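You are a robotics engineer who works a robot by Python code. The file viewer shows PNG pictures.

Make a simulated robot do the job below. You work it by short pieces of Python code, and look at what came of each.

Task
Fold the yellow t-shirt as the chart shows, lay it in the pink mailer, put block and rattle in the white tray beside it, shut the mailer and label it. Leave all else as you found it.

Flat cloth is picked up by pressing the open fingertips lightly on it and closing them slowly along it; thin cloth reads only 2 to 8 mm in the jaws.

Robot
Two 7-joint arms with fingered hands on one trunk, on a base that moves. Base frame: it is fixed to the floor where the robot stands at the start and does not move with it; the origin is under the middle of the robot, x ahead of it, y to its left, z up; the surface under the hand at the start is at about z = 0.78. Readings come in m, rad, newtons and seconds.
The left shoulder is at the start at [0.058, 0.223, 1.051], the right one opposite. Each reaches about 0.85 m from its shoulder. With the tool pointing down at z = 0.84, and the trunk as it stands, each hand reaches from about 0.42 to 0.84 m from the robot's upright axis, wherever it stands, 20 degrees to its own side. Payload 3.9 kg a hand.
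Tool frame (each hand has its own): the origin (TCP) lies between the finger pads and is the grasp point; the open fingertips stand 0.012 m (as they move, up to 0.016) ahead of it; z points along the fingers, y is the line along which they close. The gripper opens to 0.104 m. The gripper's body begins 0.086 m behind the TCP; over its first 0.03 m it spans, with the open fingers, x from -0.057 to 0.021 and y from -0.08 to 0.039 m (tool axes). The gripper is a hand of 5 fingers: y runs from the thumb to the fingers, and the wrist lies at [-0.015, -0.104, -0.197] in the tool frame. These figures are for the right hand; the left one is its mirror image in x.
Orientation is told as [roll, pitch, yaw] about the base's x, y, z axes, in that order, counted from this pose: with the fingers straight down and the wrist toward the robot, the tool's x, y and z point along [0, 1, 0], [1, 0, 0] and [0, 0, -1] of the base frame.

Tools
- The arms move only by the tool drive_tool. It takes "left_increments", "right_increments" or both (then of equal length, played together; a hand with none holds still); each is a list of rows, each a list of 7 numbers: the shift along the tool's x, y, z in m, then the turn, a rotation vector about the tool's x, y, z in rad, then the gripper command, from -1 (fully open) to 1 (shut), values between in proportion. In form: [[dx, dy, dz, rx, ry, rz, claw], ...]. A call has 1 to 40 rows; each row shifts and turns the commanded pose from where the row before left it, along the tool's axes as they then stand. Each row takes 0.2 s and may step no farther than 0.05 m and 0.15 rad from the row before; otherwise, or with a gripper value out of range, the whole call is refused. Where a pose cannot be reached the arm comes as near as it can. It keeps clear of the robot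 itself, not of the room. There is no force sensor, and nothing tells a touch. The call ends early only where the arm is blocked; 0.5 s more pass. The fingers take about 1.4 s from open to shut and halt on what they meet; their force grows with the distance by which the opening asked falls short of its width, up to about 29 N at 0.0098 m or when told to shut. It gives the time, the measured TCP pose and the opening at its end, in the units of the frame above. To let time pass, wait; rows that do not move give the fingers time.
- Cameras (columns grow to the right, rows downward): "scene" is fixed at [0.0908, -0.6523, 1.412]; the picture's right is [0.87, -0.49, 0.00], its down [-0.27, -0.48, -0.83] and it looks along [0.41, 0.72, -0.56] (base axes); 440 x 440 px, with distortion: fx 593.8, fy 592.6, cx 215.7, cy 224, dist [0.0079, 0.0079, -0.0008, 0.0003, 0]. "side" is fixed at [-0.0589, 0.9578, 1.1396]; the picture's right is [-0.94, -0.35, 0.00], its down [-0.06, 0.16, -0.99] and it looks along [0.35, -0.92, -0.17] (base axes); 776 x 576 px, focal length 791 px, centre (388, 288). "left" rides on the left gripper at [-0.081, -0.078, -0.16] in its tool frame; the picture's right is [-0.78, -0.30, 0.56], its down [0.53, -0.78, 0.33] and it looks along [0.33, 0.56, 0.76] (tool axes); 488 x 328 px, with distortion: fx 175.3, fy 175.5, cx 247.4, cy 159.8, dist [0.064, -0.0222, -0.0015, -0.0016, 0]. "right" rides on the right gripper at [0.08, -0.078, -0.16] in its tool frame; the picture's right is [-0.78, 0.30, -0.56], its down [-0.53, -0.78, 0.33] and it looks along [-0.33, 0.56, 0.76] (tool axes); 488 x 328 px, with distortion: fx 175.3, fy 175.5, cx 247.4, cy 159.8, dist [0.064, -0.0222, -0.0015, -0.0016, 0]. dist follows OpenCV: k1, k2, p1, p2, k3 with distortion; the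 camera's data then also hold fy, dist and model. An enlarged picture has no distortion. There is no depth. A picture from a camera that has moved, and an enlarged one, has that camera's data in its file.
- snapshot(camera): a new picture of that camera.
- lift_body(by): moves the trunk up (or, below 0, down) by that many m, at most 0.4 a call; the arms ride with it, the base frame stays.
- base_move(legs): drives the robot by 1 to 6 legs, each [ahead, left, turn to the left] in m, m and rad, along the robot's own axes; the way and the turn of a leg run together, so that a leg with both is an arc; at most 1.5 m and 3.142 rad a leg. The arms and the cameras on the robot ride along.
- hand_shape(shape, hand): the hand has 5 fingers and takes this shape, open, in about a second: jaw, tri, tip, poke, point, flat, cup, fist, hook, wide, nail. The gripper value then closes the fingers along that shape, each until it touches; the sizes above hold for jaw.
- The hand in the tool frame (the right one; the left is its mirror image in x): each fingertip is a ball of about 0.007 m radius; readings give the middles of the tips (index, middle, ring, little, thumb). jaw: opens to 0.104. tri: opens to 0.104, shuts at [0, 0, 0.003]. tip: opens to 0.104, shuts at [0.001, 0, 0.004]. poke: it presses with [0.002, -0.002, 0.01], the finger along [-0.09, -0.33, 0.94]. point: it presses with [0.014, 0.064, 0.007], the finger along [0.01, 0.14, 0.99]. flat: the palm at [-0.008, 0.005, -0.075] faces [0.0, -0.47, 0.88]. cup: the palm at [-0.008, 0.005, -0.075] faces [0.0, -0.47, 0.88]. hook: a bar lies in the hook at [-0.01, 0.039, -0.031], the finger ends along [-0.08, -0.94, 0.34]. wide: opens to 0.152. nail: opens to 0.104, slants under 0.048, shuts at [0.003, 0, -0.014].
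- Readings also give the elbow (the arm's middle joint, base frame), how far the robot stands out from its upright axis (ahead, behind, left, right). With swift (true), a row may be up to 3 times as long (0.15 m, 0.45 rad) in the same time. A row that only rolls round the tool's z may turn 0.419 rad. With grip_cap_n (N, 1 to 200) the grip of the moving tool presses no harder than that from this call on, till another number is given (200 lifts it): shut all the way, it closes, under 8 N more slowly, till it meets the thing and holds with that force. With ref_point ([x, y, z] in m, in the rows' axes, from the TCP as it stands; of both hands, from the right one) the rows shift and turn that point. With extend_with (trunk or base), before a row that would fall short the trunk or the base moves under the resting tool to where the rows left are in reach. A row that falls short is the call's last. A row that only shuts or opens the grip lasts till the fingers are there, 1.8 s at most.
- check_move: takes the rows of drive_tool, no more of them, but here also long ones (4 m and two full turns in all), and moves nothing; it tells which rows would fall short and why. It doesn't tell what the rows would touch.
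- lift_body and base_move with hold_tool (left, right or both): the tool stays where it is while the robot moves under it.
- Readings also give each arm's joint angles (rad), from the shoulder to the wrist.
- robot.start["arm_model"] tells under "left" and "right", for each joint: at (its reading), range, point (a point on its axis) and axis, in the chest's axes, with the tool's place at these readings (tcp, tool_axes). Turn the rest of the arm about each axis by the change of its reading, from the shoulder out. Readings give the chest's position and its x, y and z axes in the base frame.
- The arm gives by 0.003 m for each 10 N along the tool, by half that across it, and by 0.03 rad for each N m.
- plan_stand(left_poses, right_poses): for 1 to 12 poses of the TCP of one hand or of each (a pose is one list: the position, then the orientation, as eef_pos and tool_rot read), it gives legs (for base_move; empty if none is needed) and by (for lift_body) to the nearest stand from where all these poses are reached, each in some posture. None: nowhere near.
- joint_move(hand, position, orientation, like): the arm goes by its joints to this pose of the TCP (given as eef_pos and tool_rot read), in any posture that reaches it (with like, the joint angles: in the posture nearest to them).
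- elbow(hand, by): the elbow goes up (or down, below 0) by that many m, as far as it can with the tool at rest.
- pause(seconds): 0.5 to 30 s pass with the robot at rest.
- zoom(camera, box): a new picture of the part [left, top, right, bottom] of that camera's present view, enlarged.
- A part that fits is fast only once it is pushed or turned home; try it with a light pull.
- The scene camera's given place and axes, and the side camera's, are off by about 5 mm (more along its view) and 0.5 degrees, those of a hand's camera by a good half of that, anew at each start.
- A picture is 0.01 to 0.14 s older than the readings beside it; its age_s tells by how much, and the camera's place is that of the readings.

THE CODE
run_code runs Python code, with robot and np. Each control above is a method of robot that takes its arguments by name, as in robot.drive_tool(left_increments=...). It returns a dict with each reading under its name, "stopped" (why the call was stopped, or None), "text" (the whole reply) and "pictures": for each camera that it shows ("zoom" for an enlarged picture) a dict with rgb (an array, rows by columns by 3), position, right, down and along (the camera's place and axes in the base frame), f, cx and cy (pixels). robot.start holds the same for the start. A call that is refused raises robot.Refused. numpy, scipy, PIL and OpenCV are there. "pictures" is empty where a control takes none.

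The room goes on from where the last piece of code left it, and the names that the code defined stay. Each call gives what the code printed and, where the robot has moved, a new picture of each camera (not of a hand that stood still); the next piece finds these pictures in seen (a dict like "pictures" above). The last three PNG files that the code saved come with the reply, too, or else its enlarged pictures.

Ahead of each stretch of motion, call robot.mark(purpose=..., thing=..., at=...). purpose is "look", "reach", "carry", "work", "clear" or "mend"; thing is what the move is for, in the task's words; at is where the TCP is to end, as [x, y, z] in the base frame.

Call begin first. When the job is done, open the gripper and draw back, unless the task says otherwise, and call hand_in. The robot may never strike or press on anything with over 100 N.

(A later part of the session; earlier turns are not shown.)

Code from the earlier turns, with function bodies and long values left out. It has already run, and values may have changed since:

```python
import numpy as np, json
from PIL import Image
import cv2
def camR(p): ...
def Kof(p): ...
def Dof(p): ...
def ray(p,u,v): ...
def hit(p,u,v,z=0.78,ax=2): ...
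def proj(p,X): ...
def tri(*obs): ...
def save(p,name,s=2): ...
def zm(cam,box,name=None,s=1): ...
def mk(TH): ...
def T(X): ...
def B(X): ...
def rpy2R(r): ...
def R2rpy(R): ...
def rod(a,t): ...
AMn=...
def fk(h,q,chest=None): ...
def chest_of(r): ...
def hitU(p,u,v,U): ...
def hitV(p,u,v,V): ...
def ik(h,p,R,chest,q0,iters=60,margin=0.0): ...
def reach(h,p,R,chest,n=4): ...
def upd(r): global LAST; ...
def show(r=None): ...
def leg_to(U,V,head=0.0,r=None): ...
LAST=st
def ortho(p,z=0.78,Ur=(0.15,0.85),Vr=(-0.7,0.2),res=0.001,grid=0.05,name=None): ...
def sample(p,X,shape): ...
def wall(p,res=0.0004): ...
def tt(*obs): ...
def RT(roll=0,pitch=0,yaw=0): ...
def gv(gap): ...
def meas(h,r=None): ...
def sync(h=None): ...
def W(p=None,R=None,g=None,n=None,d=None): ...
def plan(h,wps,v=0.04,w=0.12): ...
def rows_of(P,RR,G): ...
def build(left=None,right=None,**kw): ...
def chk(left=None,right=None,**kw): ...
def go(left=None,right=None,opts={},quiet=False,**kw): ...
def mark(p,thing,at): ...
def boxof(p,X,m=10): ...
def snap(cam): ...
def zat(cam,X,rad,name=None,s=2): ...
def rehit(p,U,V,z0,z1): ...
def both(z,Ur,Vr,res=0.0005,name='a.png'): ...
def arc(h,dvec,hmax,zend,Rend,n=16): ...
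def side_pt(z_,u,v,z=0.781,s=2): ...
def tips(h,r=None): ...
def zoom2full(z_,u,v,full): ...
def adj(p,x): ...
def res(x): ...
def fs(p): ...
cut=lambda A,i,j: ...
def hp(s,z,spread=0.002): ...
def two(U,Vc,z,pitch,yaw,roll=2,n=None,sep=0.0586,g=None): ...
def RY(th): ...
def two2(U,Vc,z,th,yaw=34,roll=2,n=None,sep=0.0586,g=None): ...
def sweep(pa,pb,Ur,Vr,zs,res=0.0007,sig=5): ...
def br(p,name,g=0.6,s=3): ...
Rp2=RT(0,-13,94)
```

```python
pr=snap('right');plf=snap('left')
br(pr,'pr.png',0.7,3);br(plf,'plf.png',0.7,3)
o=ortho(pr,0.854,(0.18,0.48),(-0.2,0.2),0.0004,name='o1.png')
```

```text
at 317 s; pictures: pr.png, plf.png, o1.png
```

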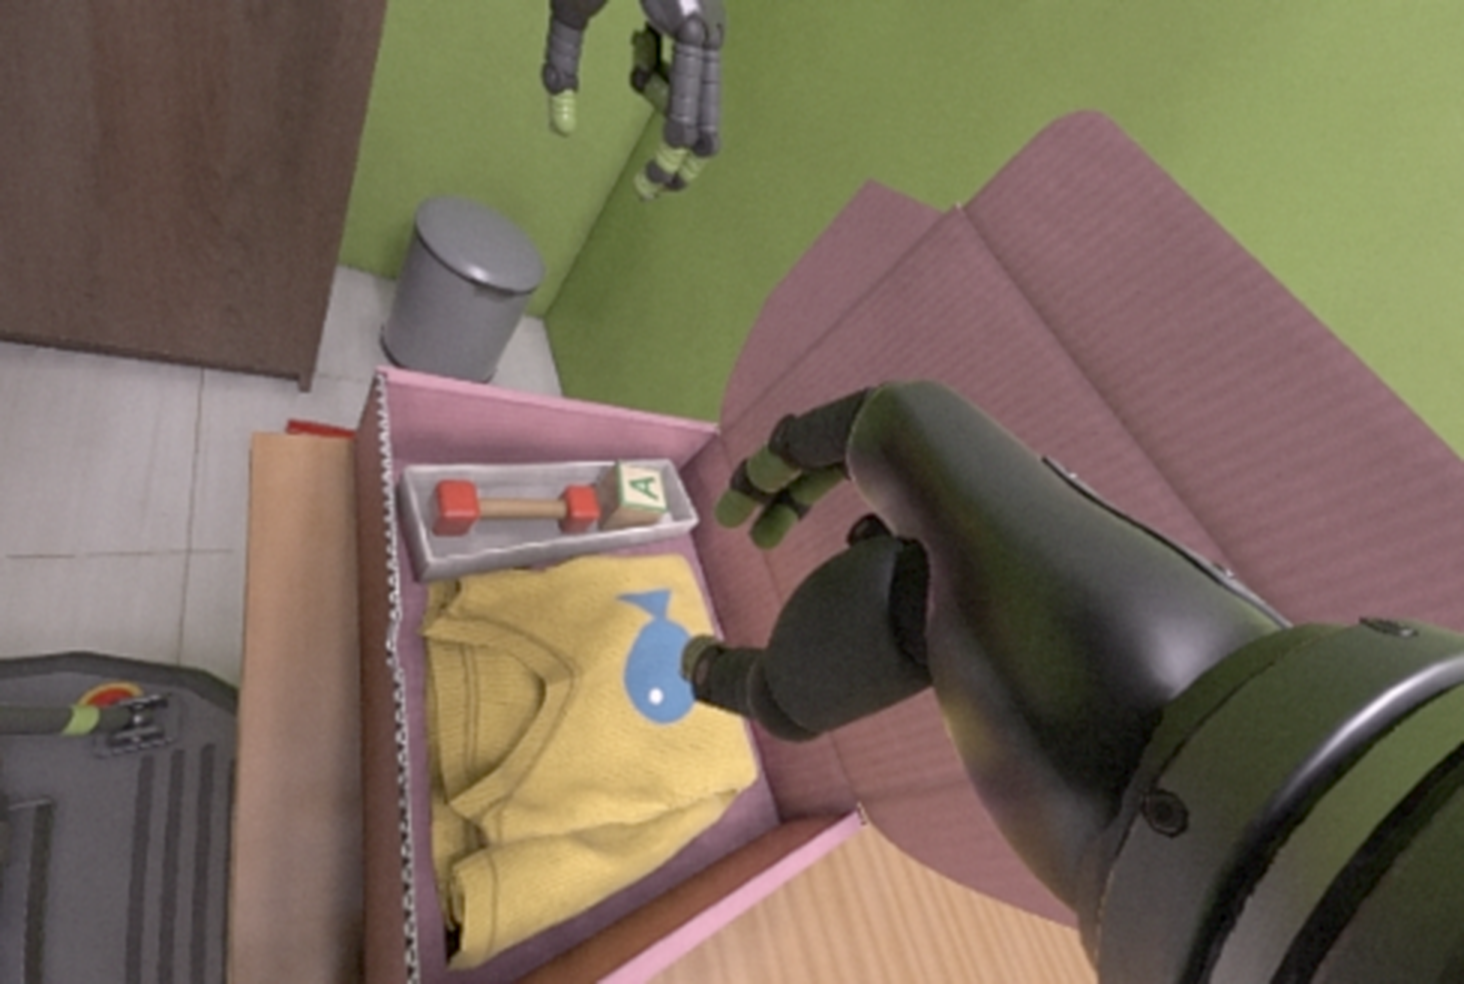

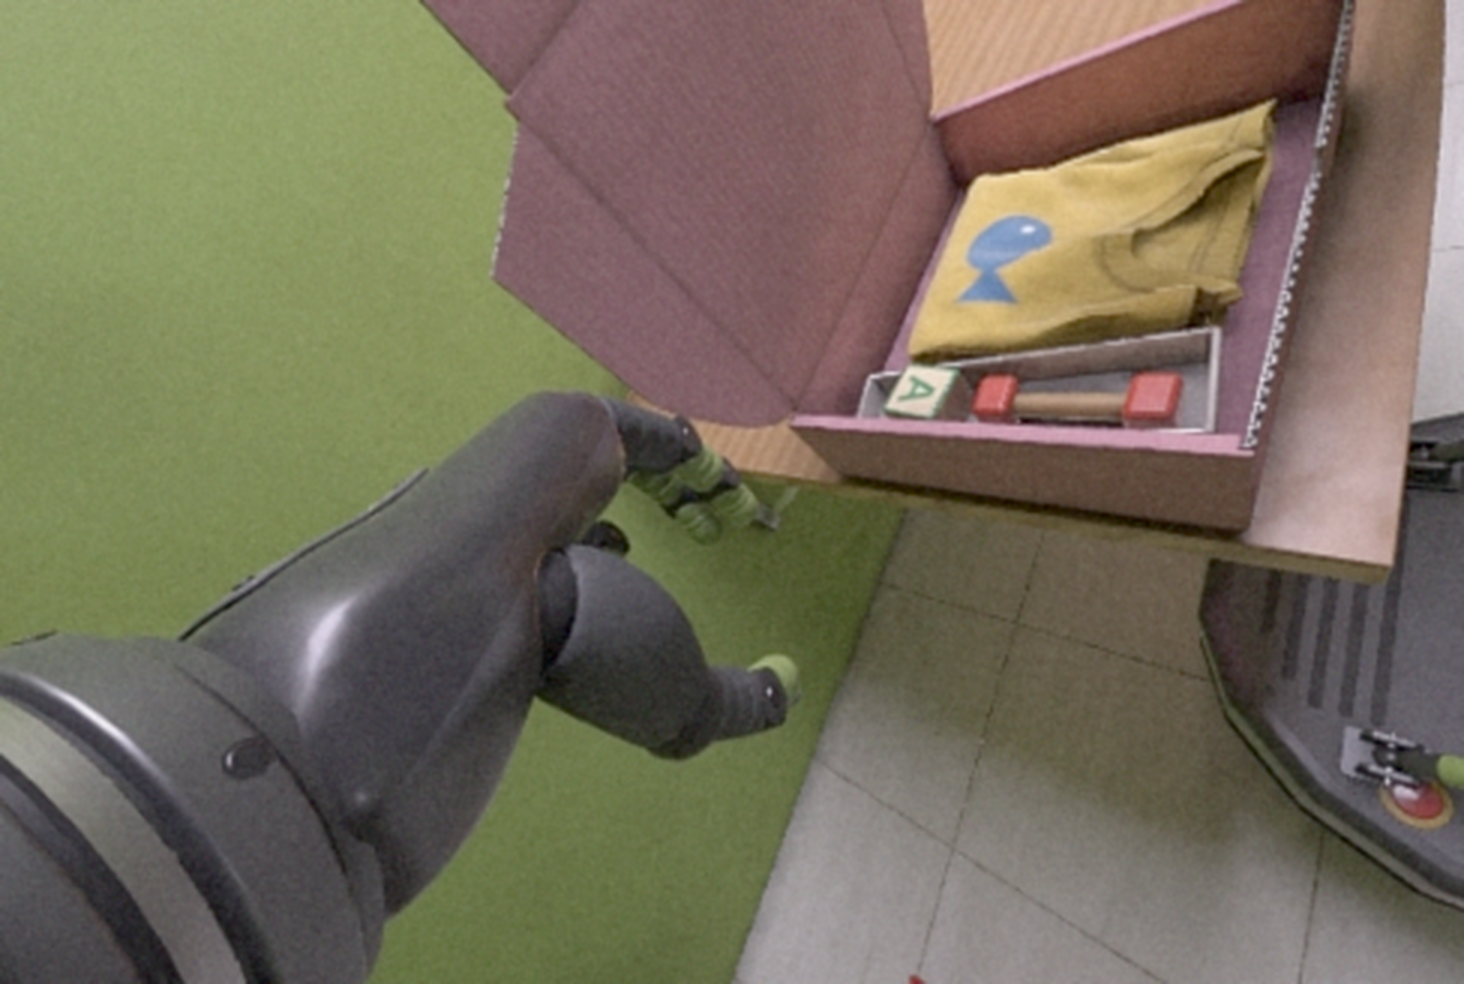

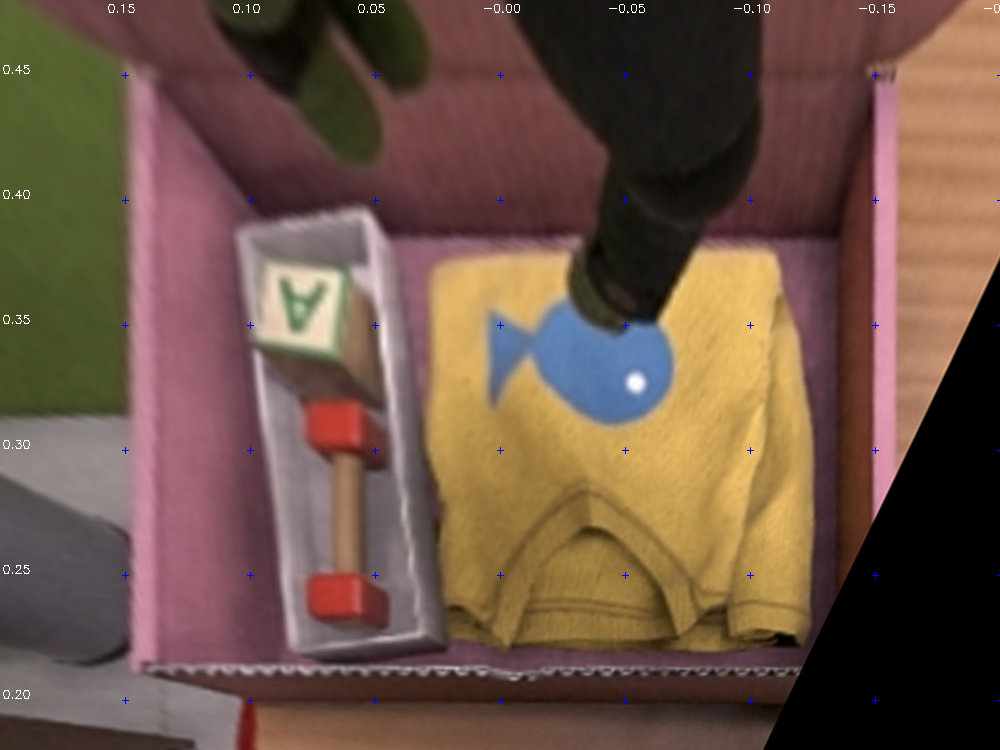

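```python
pts={'hingeL outer':((720,424),(793,428)),'nearL outer':((378,368),(1254,453)),'hingeR inner':((858,812),(935,120)),'creaseL':((960,206),(512,105)),'wingL top':((870,181),(494,277)),'tray nl':((406,467),(1215,430)),'tray nr':((427,563),(1218,330)),'tray fr':((697,518),(868,375))}
for k,(a,b) in pts.items(): print(k,tt((pr,a[0]/3,a[1]/3),(plf,b[0]/3,b[1]/3)))
print('tray fl',T(hit(pr,670/3,460/3,0.8095)))
def orthoU(p,U0,k,Vr=(-0.25,0.25),zr=(0.80,1.18),res=0.0005,name=None,gamma=0.7):
    zs=np.arange(zr[1],zr[0],-res);Vs=np.arange(Vr[1],Vr[0],-res)
    ZZ,VV=np.meshgrid(zs,Vs,indexing='ij');X=B(np.stack([U0+k*(ZZ.ravel()-0.857),VV.ravel(),ZZ.ravel()],1))
    im=sample(p,X,ZZ.shape);im=(255*(im/255.)**gamma).astype(np.uint8)
    for z in np.arange(np.ceil(zr[0]/0.05)*0.05,zr[1],0.05):
        y=int(round((zr[1]-z)/res));cv2.putText(im,'%.2f'%z,(2,y-2),0,0.4,(255,255,255),1)
        for v in np.arange(np.ceil(Vr[0]/0.05)*0.05,Vr[1],0.05):
            cv2.drawMarker(im,(int(round((Vr[1]-v)/res)),y),(0,0,255),0,7,1)
    for v in np.arange(np.ceil(Vr[0]/0.05)*0.05,Vr[1],0.05): cv2.putText(im,'%.2f'%v,(int(round((Vr[1]-v)/res))-18,12),0,0.4,(255,255,255),1)
    if name: Image.fromarray(im).save(name)
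    return im
a=orthoU(pr,0.447,-0.02);b=orthoU(plf,0.447,-0.02)
Image.fromarray(np.hstack([a,b])).save('lid.png')
```

```text
hingeL outer (array([0.4519, 0.1463, 0.8525]), [0.0051, 0.0051])
nearL outer (array([0.2131, 0.1467, 0.8519]), [0.0002, 0.0002])
hingeR inner (array([ 0.4481, -0.1516,  0.8514]), [0.0027, 0.0027])
creaseL (array([0.4506, 0.1314, 1.0858]), [0.0038, 0.0038])
wingL top (array([0.4505, 0.1975, 1.0558]), [0.0023, 0.0023])
tray nl (array([0.2312, 0.1115, 0.8099]), [0.0006, 0.0006])
tray nr (array([0.2387, 0.0509, 0.8073]), [0.0004, 0.0004])
tray fr (array([0.4336, 0.0761, 0.8137]), [0.0005, 0.0005])
tray fl [0.4294 0.1362 0.8095]
at 317 s; pictures: lid.png
```

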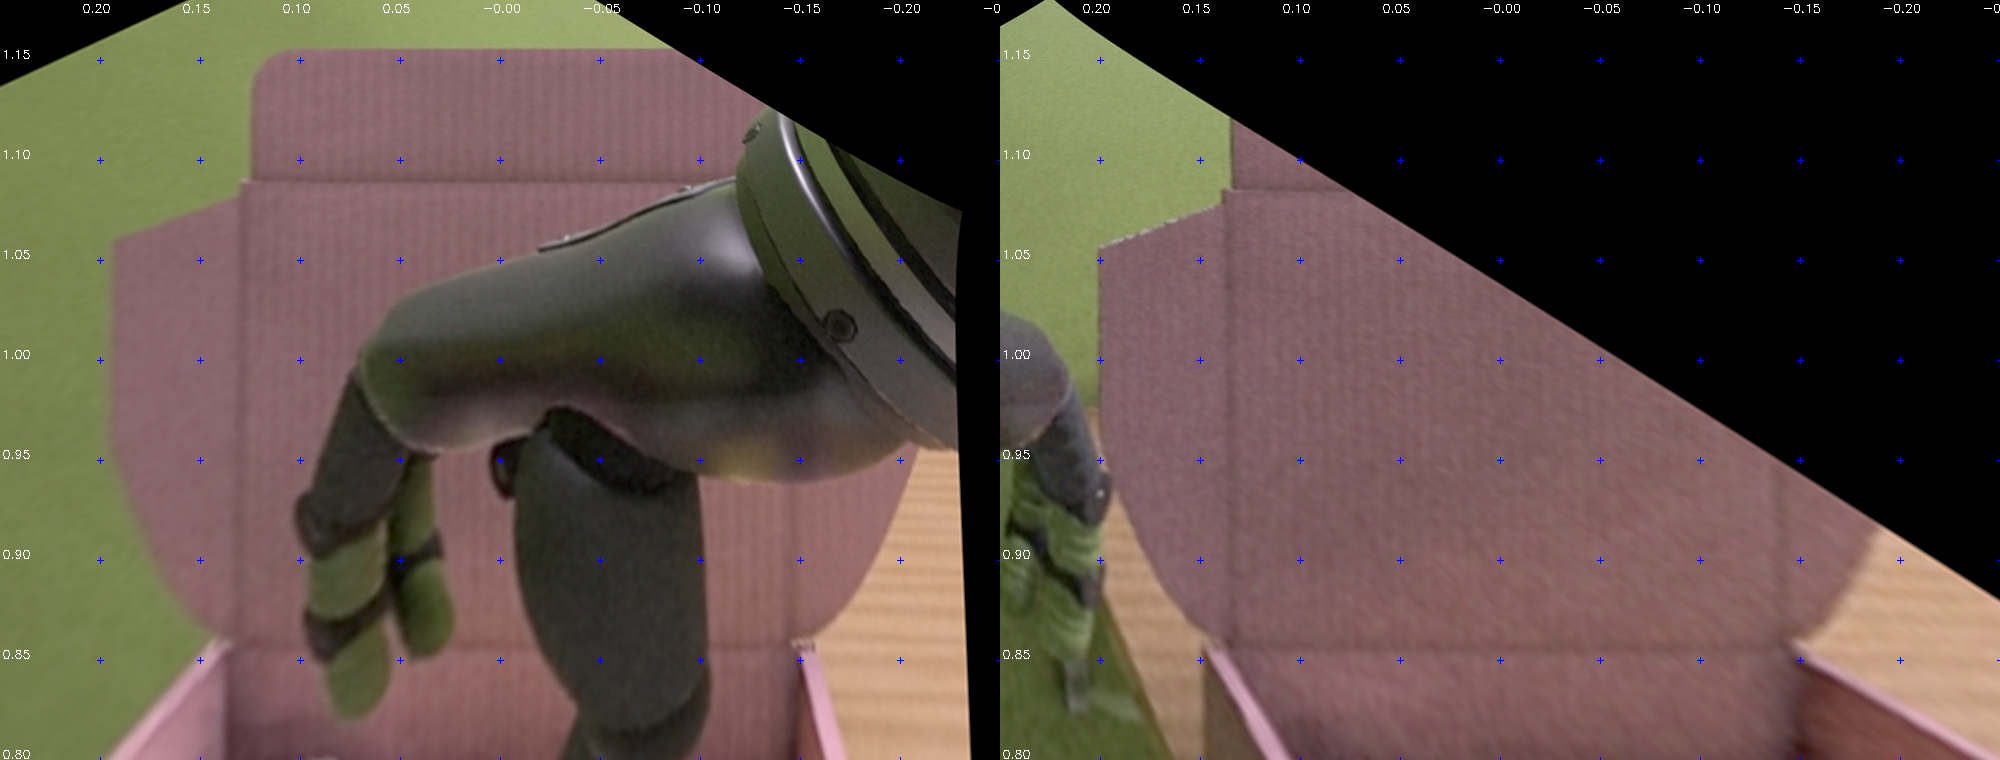

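```python
HU,HZ,LL=0.448,0.857,0.231
VL,VR=0.135,-0.145
def lidpt(ph,s,w,V):
    a=np.radians(ph);return np.array([HU-s*np.sin(a)-w*np.cos(a),V,HZ+s*np.cos(a)-w*np.sin(a)])
def flapP(ph,th,r,V):
    t=np.radians(th);return lidpt(ph,LL+r*np.cos(t),r*np.sin(t),V)
def wingP(h,ph,th,s,r):
    t=np.radians(th);return lidpt(ph,s,r*np.sin(t),(VL+r*np.cos(t)) if h=='left' else (VR-r*np.cos(t)))
def wingR(h,beta,thh,phh=0):
    k=1 if h=='left' else -1
    return RY(phh)@RT(-k*(90-beta),0,k*thh)
def track(h,poses,cU,cz,cV=-0.028,q0=None,verbose=False):
    chest=(np.array([cU,cV,cz]),np.eye(3));q=np.array(q0 if q0 is not None else LAST[h+'_joint angles']);out=[]
    for p,R in poses:
        q,e=ik(h,np.array(p),R,chest,q,100,0.05)
        mg=np.minimum(q-AMn[h]['rg'][:,0],AMn[h]['rg'][:,1]-q)
        pts=fk(h,q,chest)[2]
        out.append((e,mg.min(),mg.argmin(),q.copy(),pts[3],pts[5]))
        if verbose: print(np.round(p,3),'e %.4f'%e,'q',np.round(q,2),'elb',np.round(pts[3],2),'wr',np.round(pts[5],2))
    return out
flap=[(flapP(0,t,0.052,-0.08),RY(max(20,min(t,100)))@RT(0,0,0)) for t in (0,20,40,60,80,100,120)]
def wings(h,beta=35):
    return [(wingP(h,0,t,0.17,0.052),wingR(h,beta,max(10,min(t,72)))) for t in (0,20,40,60,80,95)]+[(wingP(h,ph,95,0.17,0.052),wingR(h,beta,72,ph*0.5)) for ph in (20,40,60)]
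for cU in (-0.05,-0.12,-0.2,-0.27):
  for cz in (1.26,1.15):
    print(cU,cz,'flap',[(round(o[0],3),round(o[1],2)) for o in track('right',flap,cU,cz)])
    print('     wingR',[(round(o[0],3),round(o[1],2)) for o in track('right',wings('right'),cU,cz)])
    print('     wingL',[(round(o[0],3),round(o[1],2)) for o in track('left',wings('left'),cU,cz)])
```

```text
-0.05 1.26 flap [(np.float64(0.0), np.float64(0.07)), (np.float64(0.0), np.float64(0.05)), (np.float64(0.0), np.float64(0.14)), (np.float64(0.0), np.float64(0.17)), (np.float64(0.0), np.float64(0.36)), (np.float64(0.0), np.float64(0.27)), (np.float64(0.0), np.float64(0.26))]
     wingR [(np.float64(0.0), np.float64(0.48)), (np.float64(0.0), np.float64(0.32)), (np.float64(0.0), np.float64(0.13)), (np.float64(0.0), np.float64(0.11)), (np.float64(0.0), np.float64(0.2)), (np.float64(0.0), np.float64(0.22)), (np.float64(0.0), np.float64(0.19)), (np.float64(0.0), np.float64(0.31)), (np.float64(0.077), np.float64(0.05))]
     wingL [(np.float64(0.0), np.float64(0.53)), (np.float64(0.0), np.float64(0.36)), (np.float64(0.0), np.float64(0.14)), (np.float64(0.0), np.float64(0.08)), (np.float64(0.0), np.float64(0.1)), (np.float64(0.0), np.float64(0.08)), (np.float64(0.0), np.float64(0.12)), (np.float64(0.0), np.float64(0.12)), (np.float64(0.064), np.float64(0.05))]
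-0.05 1.15 flap [(np.float64(0.0), np.float64(0.05)), (np.float64(0.0), np.float64(0.05)), (np.float64(0.0), np.float64(0.05)), (np.float64(0.0), np.float64(0.05)), (np.float64(0.0), np.float64(0.08)), (np.float64(0.0), np.float64(0.05)), (np.float64(0.0), np.float64(0.05))]
     wingR [(np.float64(0.0), np.float64(0.39)), (np.float64(0.0), np.float64(0.21)), (np.float64(0.009), np.float64(0.05)), (np.float64(0.015), np.float64(0.05)), (np.float64(0.0), np.float64(0.05)), (np.float64(0.0), np.float64(0.05)), (np.float64(0.016), np.float64(0.05)), (np.float64(0.0), np.float64(0.05)), (np.float64(0.0), np.float64(0.24))]
     wingL [(np.float64(0.0), np.float64(0.44)), (np.float64(0.0), np.float64(0.26)), (np.float64(0.006), np.float64(0.05)), (np.float64(0.027), np.float64(0.05)), (np.float64(0.031), np.float64(0.05)), (np.float64(0.036), np.float64(0.05)), (np.float64(0.04), np.float64(0.05)), (np.float64(0.021), np.float64(0.05)), (np.float64(0.0), np.float64(0.12))]
-0.12 1.26 flap [(np.float64(0.0), np.float64(0.27)), (np.float64(0.0), np.float64(0.23)), (np.float64(0.0), np.float64(0.35)), (np.float64(0.0), np.float64(0.36)), (np.float64(0.0), np.float64(0.56)), (np.float64(0.0), np.float64(0.58)), (np.float64(0.0), np.float64(0.56))]
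     wingR [(np.float64(0.0), np.float64(0.74)), (np.float64(0.0), np.float64(0.56)), (np.float64(0.0), np.float64(0.36)), (np.float64(0.0), np.float64(0.33)), (np.float64(0.0), np.float64(0.38)), (np.float64(0.0), np.float64(0.37)), (np.float64(0.0), np.float64(0.34)), (np.float64(0.0), np.float64(0.35)), (np.float64(0.076), np.float64(0.05))]
     wingL [(np.float64(0.0), np.float64(0.79)), (np.float64(0.0), np.float64(0.6)), (np.float64(0.0), np.float64(0.37)), (np.float64(0.0), np.float64(0.29)), (np.float64(0.0), np.float64(0.22)), (np.float64(0.0), np.float64(0.19)), (np.float64(0.0), np.float64(0.25)), (np.float64(0.0), np.float64(0.12)), (np.float64(0.089), np.float64(0.05))]
-0.12 1.15 flap [(np.float64(0.0), np.float64(0.13)), (np.float64(0.0), np.float64(0.09)), (np.float64(0.0), np.float64(0.23)), (np.float64(0.0), np.float64(0.25)), (np.float64(0.0), np.float64(0.35)), (np.float64(0.0), np.float64(0.57)), (np.float64(0.0), np.float64(0.56))]
     wingR [(np.float64(0.0), np.float64(0.66)), (np.float64(0.0), np.float64(0.47)), (np.float64(0.0), np.float64(0.26)), (np.float64(0.0), np.float64(0.16)), (np.float64(0.0), np.float64(0.05)), (np.float64(0.0), np.float64(0.05)), (np.float64(0.0), np.float64(0.16)), (np.float64(0.0), np.float64(0.17)), (np.float64(0.0), np.float64(0.26))]
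     wingL [(np.float64(0.0), np.float64(0.71)), (np.float64(0.0), np.float64(0.51)), (np.float64(0.0), np.float64(0.27)), (np.float64(0.0), np.float64(0.19)), (np.float64(0.0), np.float64(0.05)), (np.float64(0.0), np.float64(0.05)), (np.float64(0.0), np.float64(0.08)), (np.float64(0.0), np.float64(0.09)), (np.float64(0.0), np.float64(0.15))]
-0.2 1.26 flap [(np.float64(0.0), np.float64(0.5)), (np.float64(0.0), np.float64(0.45)), (np.float64(0.0), np.float64(0.63)), (np.float64(0.0), np.float64(0.62)), (np.float64(0.0), np.float64(0.77)), (np.float64(0.0), np.float64(0.69)), (np.float64(0.0), np.float64(0.66))]
     wingR [(np.float64(0.0), np.float64(1.04)), (np.float64(0.0), np.float64(0.88)), (np.float64(0.0), np.float64(0.65)), (np.float64(0.0), np.float64(0.61)), (np.float64(0.0), np.float64(0.47)), (np.float64(0.0), np.float64(0.46)), (np.float64(0.0), np.float64(0.56)), (np.float64(0.0), np.float64(0.37)), (np.float64(0.052), np.float64(0.05))]
     wingL [(np.float64(0.0), np.float64(1.12)), (np.float64(0.0), np.float64(0.92)), (np.float64(0.0), np.float64(0.66)), (np.float64(0.0), np.float64(0.58)), (np.float64(0.0), np.float64(0.38)), (np.float64(0.0), np.float64(0.35)), (np.float64(0.0), np.float64(0.35)), (np.float64(0.0), np.float64(0.1)), (np.float64(0.061), np.float64(0.05))]
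-0.2 1.15 flap [(np.float64(0.0), np.float64(0.37)), (np.float64(0.0), np.float64(0.32)), (np.float64(0.0), np.float64(0.48)), (np.float64(0.0), np.float64(0.52)), (np.float64(0.0), np.float64(0.61)), (np.float64(0.0), np.float64(0.79)), (np.float64(0.0), np.float64(0.77))]
     wingR [(np.float64(0.0), np.float64(1.01)), (np.float64(0.0), np.float64(0.79)), (np.float64(0.0), np.float64(0.57)), (np.float64(0.0), np.float64(0.36)), (np.float64(0.0), np.float64(0.14)), (np.float64(0.0), np.float64(0.13)), (np.float64(0.0), np.float64(0.16)), (np.float64(0.0), np.float64(0.26)), (np.float64(0.0), np.float64(0.15))]
     wingL [(np.float64(0.0), np.float64(1.06)), (np.float64(0.0), np.float64(0.83)), (np.float64(0.0), np.float64(0.57)), (np.float64(0.0), np.float64(0.49)), (np.float64(0.0), np.float64(0.2)), (np.float64(0.0), np.float64(0.17)), (np.float64(0.0), np.float64(0.12)), (np.float64(0.0), np.float64(0.09)), (np.float64(0.0), np.float64(0.05))]
-0.27 1.26 flap [(np.float64(0.0), np.float64(0.53)), (np.float64(0.0), np.float64(0.56)), (np.float64(0.0), np.float64(0.66)), (np.float64(0.0), np.float64(0.69)), (np.float64(0.0), np.float64(0.66)), (np.float64(0.0), np.float64(0.55)), (np.float64(0.0), np.float64(0.51))]
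     wingR [(np.float64(0.0), np.float64(0.88)), (np.float64(0.0), np.float64(0.97)), (np.float64(0.0), np.float64(0.86)), (np.float64(0.0), np.float64(0.66)), (np.float64(0.0), np.float64(0.51)), (np.float64(0.0), np.float64(0.49)), (np.float64(0.0), np.float64(0.57)), (np.float64(0.0), np.float64(0.34)), (np.float64(0.05), np.float64(0.05))]
     wingL [(np.float64(0.0), np.float64(0.9)), (np.float64(0.0), np.float64(1.2)), (np.float64(0.0), np.float64(0.96)), (np.float64(0.0), np.float64(0.66)), (np.float64(0.0), np.float64(0.53)), (np.float64(0.0), np.float64(0.52)), (np.float64(0.0), np.float64(0.33)), (np.float64(0.0), np.float64(0.07)), (np.float64(0.049), np.float64(0.05))]
-0.27 1.15 flap [(np.float64(0.0), np.float64(0.5)), (np.float64(0.0), np.float64(0.53)), (np.float64(0.0), np.float64(0.66)), (np.float64(0.0), np.float64(0.72)), (np.float64(0.0), np.float64(0.72)), (np.float64(0.0), np.float64(0.66)), (np.float64(0.0), np.float64(0.64))]
     wingR [(np.float64(0.0), np.float64(0.9)), (np.float64(0.0), np.float64(0.98)), (np.float64(0.0), np.float64(0.87)), (np.float64(0.0), np.float64(0.53)), (np.float64(0.0), np.float64(0.33)), (np.float64(0.0), np.float64(0.32)), (np.float64(0.0), np.float64(0.33)), (np.float64(0.0), np.float64(0.42)), (np.float64(0.0), np.float64(0.13))]
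     wingL [(np.float64(0.0), np.float64(1.01)), (np.float64(0.0), np.float64(1.17)), (np.float64(0.0), np.float64(0.87)), (np.float64(0.0), np.float64(0.62)), (np.float64(0.0), np.float64(0.39)), (np.float64(0.0), np.float64(0.37)), (np.float64(0.0), np.float64(0.27)), (np.float64(0.0), np.float64(0.07)), (np.float64(0.0), np.float64(0.05))]
at 317 s; pictures: none, as the robot has not moved
```

```python
np.set_printoptions(suppress=True,linewidth=200)
track('right',flap,-0.23,1.26,verbose=True);print()
def wings(h,beta=35,k=0.3,thm=72):
    return [(wingP(h,0,t,0.17,0.052),wingR(h,beta,max(10,min(t,thm)))) for t in (0,20,40,60,80,95)]+[(wingP(h,ph,95,0.17,0.052),wingR(h,beta,thm,ph*k)) for ph in (10,20,30,40,50,60)]
for h in ('left','right'):
    track(h,wings(h),-0.23,1.26,verbose=True);print()
```

```text
[ 0.448 -0.08   1.14 ] e 0.0000 q [ 1.15  0.18 -0.8   1.44  0.24 -1.42  0.76] elb [ 0.11 -0.3   1.14] wr [ 0.28 -0.1   1.29]
[ 0.43  -0.08   1.137] e 0.0000 q [ 1.12  0.2  -0.81  1.53  0.23 -1.47  0.78] elb [ 0.11 -0.3   1.13] wr [ 0.26 -0.1   1.29]
[ 0.415 -0.08   1.128] e 0.0000 q [ 0.94  0.31 -0.91  1.76 -0.15 -1.28  0.98] elb [ 0.07 -0.33  1.08] wr [ 0.21 -0.1   1.21]
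[ 0.403 -0.08   1.114] e 0.0001 q [ 0.75  0.35 -0.99  1.79 -0.69 -1.07  1.27] elb [ 0.03 -0.35  1.04] wr [ 0.18 -0.1   1.12]
[ 0.397 -0.08   1.097] e 0.0000 q [ 0.64  0.33 -1.04  1.6  -1.36 -1.    1.77] elb [ 0.   -0.34  1.01] wr [ 0.18 -0.1   1.03]
[ 0.397 -0.08   1.079] e 0.0000 q [ 0.68  0.23 -1.14  1.19 -1.86 -1.26  2.26] elb [ 0.02 -0.31  1.01] wr [ 0.22 -0.1   0.94]
[ 0.403 -0.08   1.062] e 0.0000 q [ 0.68  0.2  -1.16  1.1  -1.88 -1.3   2.32] elb [ 0.02 -0.3   1.01] wr [ 0.23 -0.1   0.92]

[0.448 0.187 1.027] e 0.0000 q [ 1.06  0.79 -1.1   1.2   1.8  -0.53  0.5 ] elb [0.02 0.42 1.15] wr [0.32 0.34 1.13]
[0.43  0.184 1.027] e 0.0000 q [ 1.13  0.91 -1.32  1.46  1.18 -0.35  1.32] elb [0.01 0.44 1.17] wr [0.27 0.31 1.13]
[0.415 0.175 1.027] e 0.0000 q [ 0.85  0.84 -0.99  1.73  0.33 -0.8   2.09] elb [-0.01  0.43  1.11] wr [0.23 0.24 1.13]
[0.403 0.161 1.027] e 0.0000 q [ 0.79  0.65 -0.95  1.82  0.01 -1.29  2.35] elb [0.01 0.38 1.08] wr [0.2  0.16 1.13]
[0.397 0.144 1.027] e 0.0002 q [ 0.8   0.49 -0.97  1.78 -0.14 -1.57  2.45] elb [0.03 0.34 1.06] wr [0.2  0.1  1.13]
[0.396 0.13  1.027] e 0.0000 q [ 0.81  0.46 -0.99  1.77 -0.15 -1.59  2.45] elb [0.03 0.33 1.06] wr [0.2  0.08 1.13]
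[0.367 0.13  1.015] e 0.0000 q [ 0.73  0.5  -1.02  1.87 -0.25 -1.6   2.52] elb [0.01 0.34 1.05] wr [0.17 0.08 1.11]
[0.341 0.13  0.999] e 0.0000 q [ 0.66  0.53 -1.07  1.93 -0.35 -1.6   2.6 ] elb [-0.01  0.35  1.04] wr [0.14 0.08 1.08]
[0.318 0.13  0.978] e 0.0000 q [ 0.58  0.55 -1.12  1.95 -0.47 -1.59  2.69] elb [-0.03  0.35  1.02] wr [0.11 0.08 1.05]
[0.299 0.13  0.954] e 0.0000 q [ 0.51  0.57 -1.17  1.94 -0.6  -1.57  2.79] elb [-0.04  0.36  1.01] wr [0.09 0.08 1.01]
[0.284 0.13  0.927] e 0.0000 q [ 0.45  0.56 -1.21  1.88 -0.72 -1.54  2.9 ] elb [-0.06  0.36  1.01] wr [0.07 0.08 0.97]
[0.275 0.13  0.897] e 0.0000 q [ 0.3   0.51 -1.11  1.78 -0.9  -1.43  2.95] elb [-0.1   0.34  0.98] wr [0.06 0.08 0.93]

[ 0.448 -0.197  1.027] e 0.0000 q [ 0.82  0.58 -0.6   1.25  1.3  -0.76  0.65] elb [ 0.02 -0.42  1.08] wr [ 0.32 -0.35  1.13]
[ 0.43  -0.194  1.027] e 0.0000 q [ 0.72  0.63 -0.62  1.5   0.91 -0.71  1.13] elb [-0.   -0.43  1.07] wr [ 0.27 -0.32  1.13]
[ 0.415 -0.185  1.027] e 0.0000 q [ 0.57  0.49 -0.52  1.74  0.24 -0.98  1.69] elb [-0.02 -0.4   1.02] wr [ 0.23 -0.25  1.13]
[ 0.403 -0.171  1.027] e 0.0001 q [ 0.53  0.27 -0.54  1.79 -0.25 -1.31  1.96] elb [-0.02 -0.33  1.  ] wr [ 0.2  -0.17  1.13]
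[ 0.397 -0.154  1.027] e 0.0002 q [ 0.55  0.12 -0.59  1.73 -0.49 -1.48  2.08] elb [-0.01 -0.28  0.99] wr [ 0.2  -0.11  1.13]
[ 0.396 -0.14   1.027] e 0.0000 q [ 0.56  0.09 -0.61  1.71 -0.52 -1.5   2.1 ] elb [-0.   -0.27  0.99] wr [ 0.2  -0.09  1.13]
[ 0.367 -0.14   1.015] e 0.0000 q [ 0.46  0.13 -0.65  1.81 -0.59 -1.48  2.15] elb [-0.03 -0.28  0.98] wr [ 0.17 -0.09  1.11]
[ 0.341 -0.14   0.999] e 0.0000 q [ 0.37  0.16 -0.69  1.87 -0.68 -1.45  2.23] elb [-0.06 -0.29  0.96] wr [ 0.14 -0.09  1.08]
[ 0.318 -0.14   0.978] e 0.0000 q [ 0.28  0.2  -0.73  1.89 -0.77 -1.4   2.34] elb [-0.09 -0.3   0.95] wr [ 0.11 -0.09  1.05]
[ 0.299 -0.14   0.954] e 0.0000 q [ 0.2   0.23 -0.77  1.87 -0.88 -1.34  2.46] elb [-0.11 -0.31  0.95] wr [ 0.09 -0.09  1.01]
[ 0.284 -0.14   0.927] e 0.0000 q [ 0.14  0.25 -0.81  1.82 -1.   -1.29  2.61] elb [-0.13 -0.32  0.94] wr [ 0.07 -0.09  0.97]
[ 0.275 -0.14   0.897] e 0.0000 q [ 0.1   0.25 -0.84  1.72 -1.12 -1.24  2.78] elb [-0.15 -0.32  0.94] wr [ 0.06 -0.09  0.93]
at 317 s; pictures: none, as the robot has not moved
```

```python
mark('reach','front flap of the mailer lid',(0.448,-0.08,1.14))
leg=leg_to(-0.19,-0.015);print(leg)
r=upd(robot.base_move(legs=[leg],hold_tool='both'));sync();print(r['stopped'],r['text'][:300]);show()
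```

```text
[-0.20248627696508245, 0.013311706689137892, 0.001424808105122688]
None time_s: 321.6
left_eef_pos: [0.4028, 0.1431, 0.9587]
left_tool_rot: [-0.003, -0.175, -1.127]
left_finger_gap: 0.0496
left_shape: tri
left_fingertips: [[-0.0094, 0.0315, 0.004], [0.0093, 0.0319, 0.0042], [0.0238, -0.0067, -0.056], [0.037, -0.0081, -0.0617], [-0.0004, -0.0333, 0.0037]]
left_joint angl
left T [0.3305 0.2711 0.9587] rot [-0.003 -0.175 -1.127] gap 0.0496 elb [-0.0376  0.4881  1.17  ] q [0.949, 1.079, -1.105, 1.581, 1.67, -0.724, -0.527]
right T [ 0.2877 -0.038   0.9787] rot [ 0.    -0.255  0.62 ] gap 0.0385 elb [ 0.0357 -0.4091  1.078 ] q [0.815, 0.6, -0.958, 1.848, 0.983, -0.925, 0.028]
base T [-0.1865 -0.0105] 0.20484340652584654 chest [-0.2161 -0.0147  1.2614] trunk [-0.375, 0.016] t 321.6
at 322 s; pictures: scene, side
```

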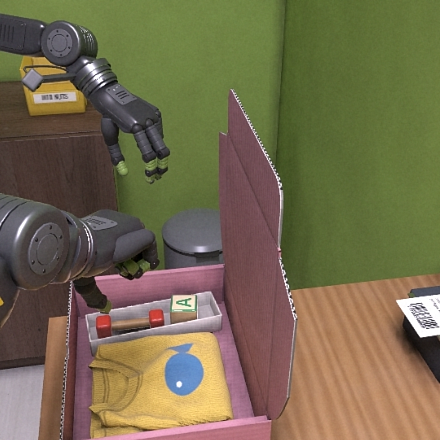

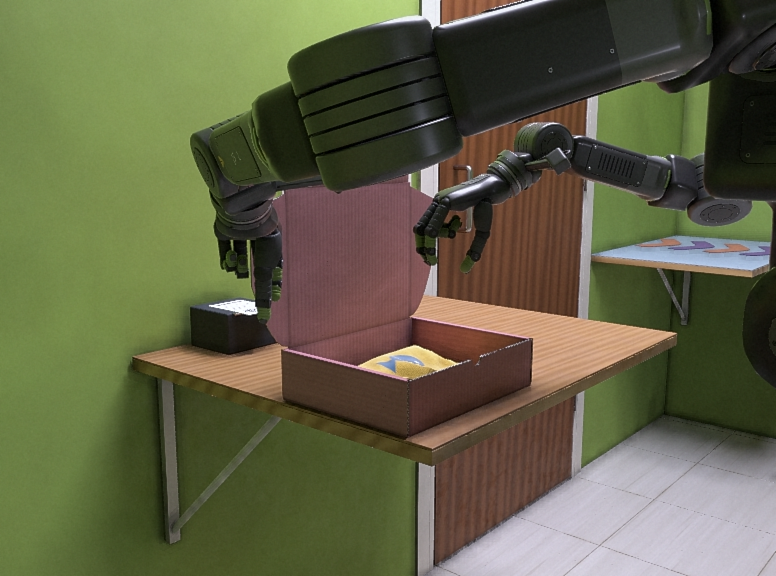

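```python
VF=-0.06
pR=[W((0.33,-0.055,1.125),RT(0,-20,20),gv(0.045)),W((0.40,VF,1.185),RT(0,-14,0)),W((0.446,VF,1.172),RT(0,-6,0),n=2),W(flapP(0,0,0.050,VF),RT(0,-4,0),gv(0.035),n=2)]
pL=[W((0.39,0.28,1.02),RT(-30,-5,-20)),W((0.443,0.245,1.055),wingR('left',35,5),gv(0.045),n=7)]
fold=[W(flapP(0,t,0.050,VF),RY(min(t,100))@RT(0,0,0),n=1) for t in range(8,113,8)]
chk(left=pL,right=pR);chk(right=pR+fold)
```

```text
left_increments 14 max 0.0169 0.106
right_increments 14 max 0.0295 0.104
every row is in reach
left fingertips at the last pose, as now bent (base frame): [[0.526, 0.064, 1.061], [0.529, 0.074, 1.046], [0.506, 0.14, 1.068], [0.508, 0.152, 1.061], [0.465, 0.086, 1.054]]
right fingertips at the last pose, as now bent (base frame): [[0.428, -0.209, 1.137], [0.422, -0.226, 1.137], [0.38, -0.228, 1.193], [0.375, -0.239, 1.2], [0.374, -0.199, 1.134]]
right_increments 28 max 0.0295 0.14
every row is in reach
right fingertips at the last pose, as now bent (base frame): [[0.358, -0.184, 1.097], [0.352, -0.201, 1.097], [0.297, -0.198, 1.053], [0.287, -0.207, 1.051], [0.363, -0.195, 1.043]]
at 322 s; pictures: scene, side
```

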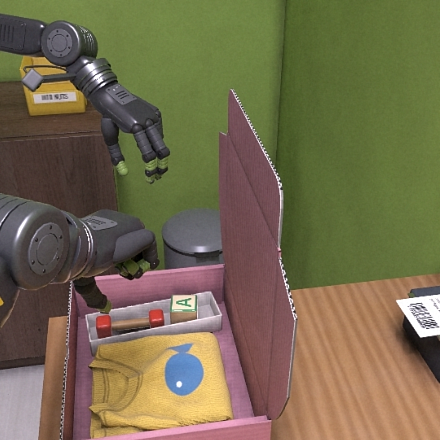

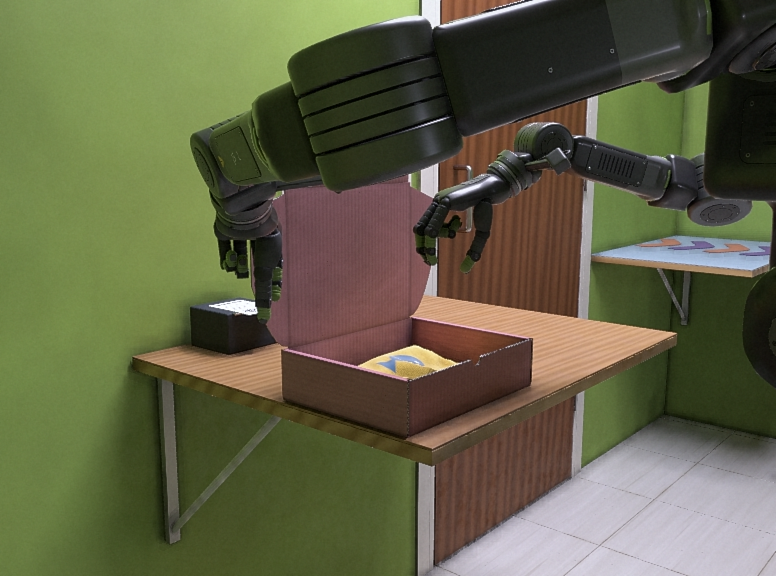

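```python
go(left=pL,right=pR[:3],opts=dict(grip_cap_n=6))
print(np.round(LAST['right_fingertips'],4).tolist())
pr=snap('right');plf=snap('left');br(pr,'pr.png',0.7,2);br(plf,'plf.png',0.7,2)
z3=zat('scene',(0.44,-0.06,1.12),0.12,'z3.png',2)
```

```text
left at [0.4409 0.244  1.0559] err [-0.0021 -0.001   0.0009] rot err [-0.0031 -0.0003 -0.0037] gap 0.0455 elb [0.0203 0.4484 1.162 ]
right at [ 0.4444 -0.0604  1.1729] err [-0.0016 -0.0004  0.0009] rot err [-0.     -0.0023 -0.0054] gap 0.0433 elb [ 0.144 -0.267  1.199]
[[0.0094, 0.028, 0.0035], [-0.0098, 0.029, 0.004], [-0.025, -0.0068, -0.0549], [-0.037, -0.0079, -0.0621], [0.0004, -0.0295, 0.0032]]
at 326 s; pictures: scene, right, left, side, pr.png, plf.png, z3.png
```

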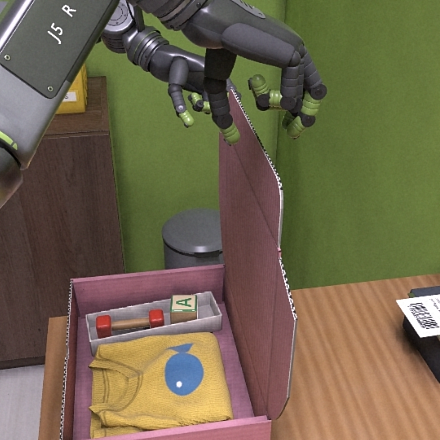

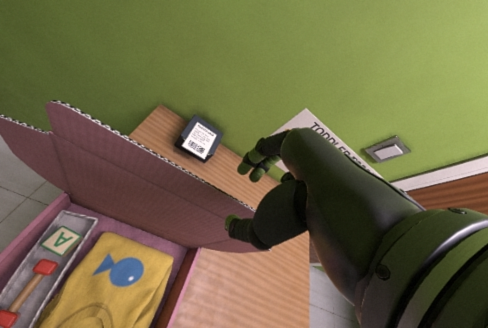

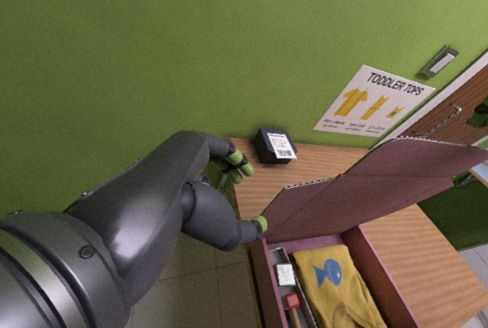

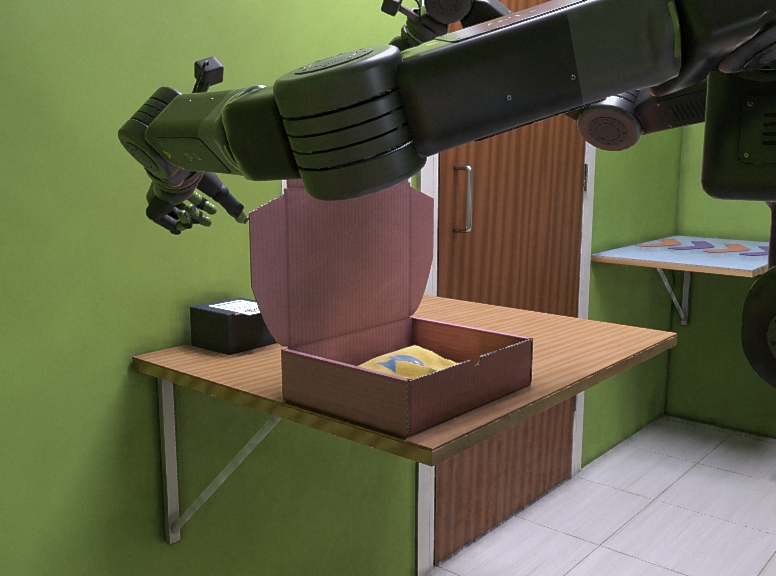

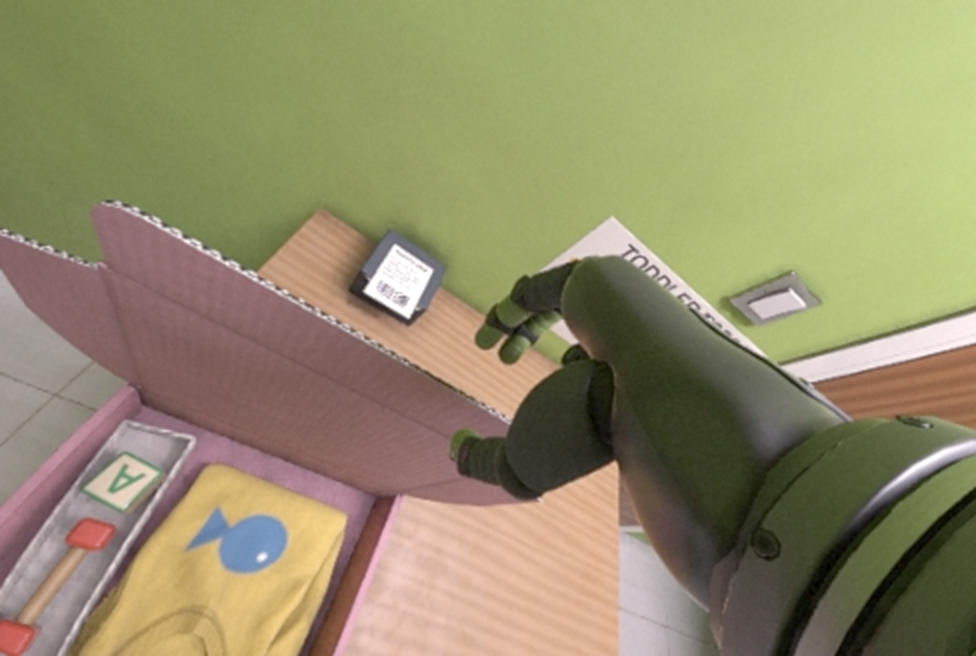

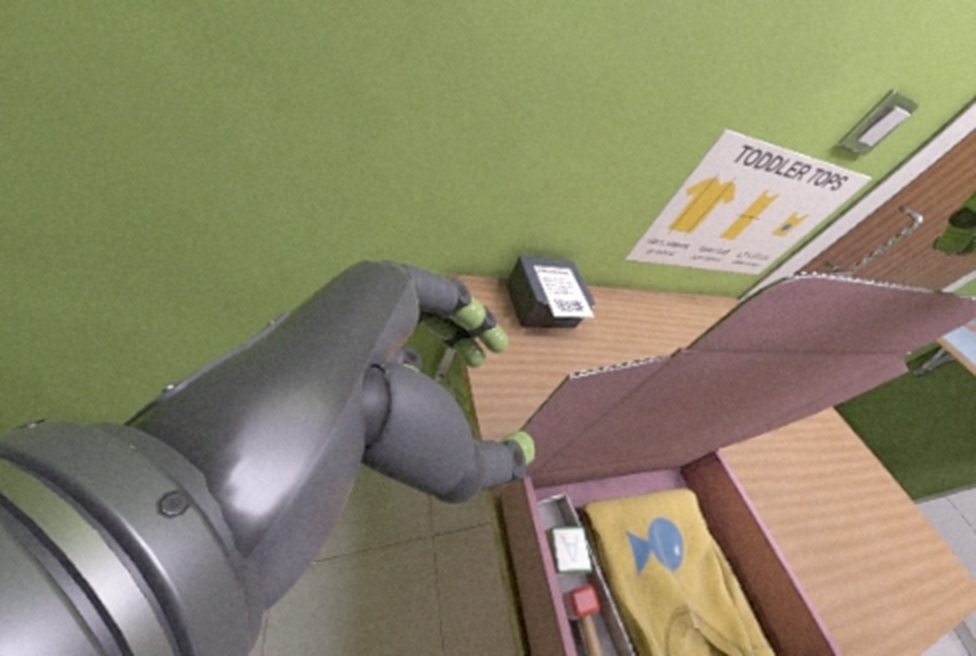

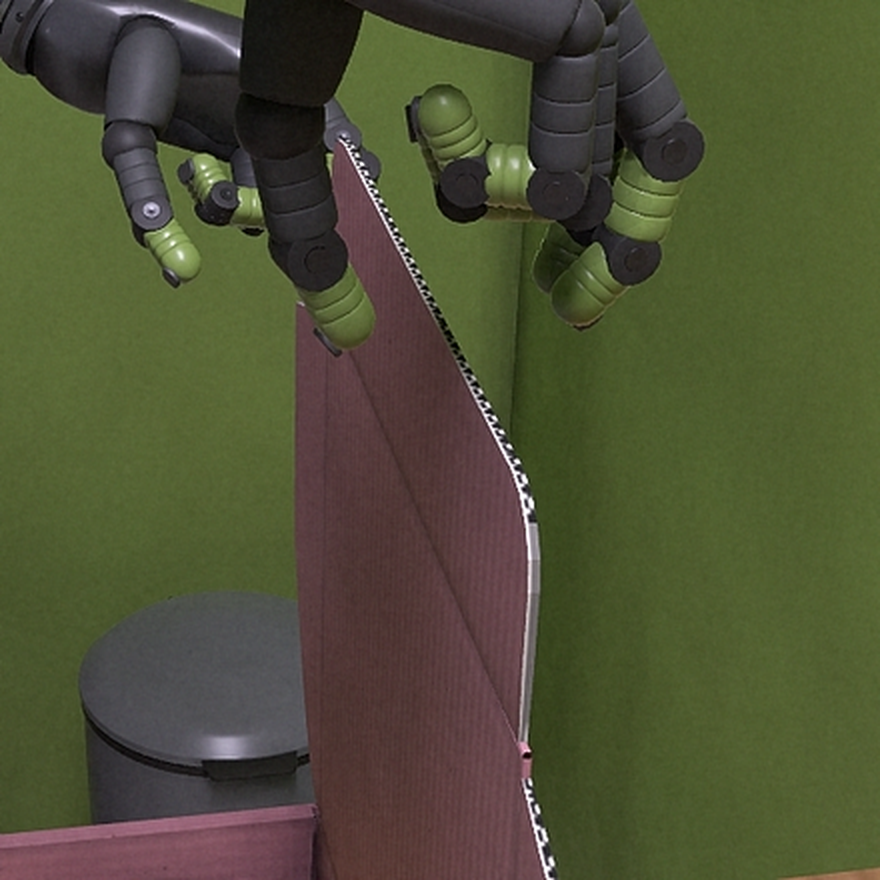

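```python
zlR=zat('right',(0.72,-0.015,0.85),0.09,'zlR.png',3)
zlL=zat('left',(0.72,-0.015,0.85),0.09,'zlL.png',3)
print('creaseL',tt((pr,103/2,265/2),(plf,685/2,350/2)))
for uv in ((200,252),(350,333),(480,405)): print(T(hit(pr,uv[0]/2,uv[1]/2,1.153)))
print(T(hit(plf,572/2,377/2,1.056)))
zlS=zat('side',(0.72,-0.015,0.83),0.09,'zlS.png',2)
```

```text
creaseL (array([0.4448, 0.1291, 1.0835]), [0.0011, 0.0011])
[0.4427 0.0818 1.153 ]
[0.4435 0.0125 1.153 ]
[ 0.4442 -0.0717  1.153 ]
[0.4427 0.1963 1.056 ]
at 326 s; pictures: zlR.png, zlL.png, zlS.png
```

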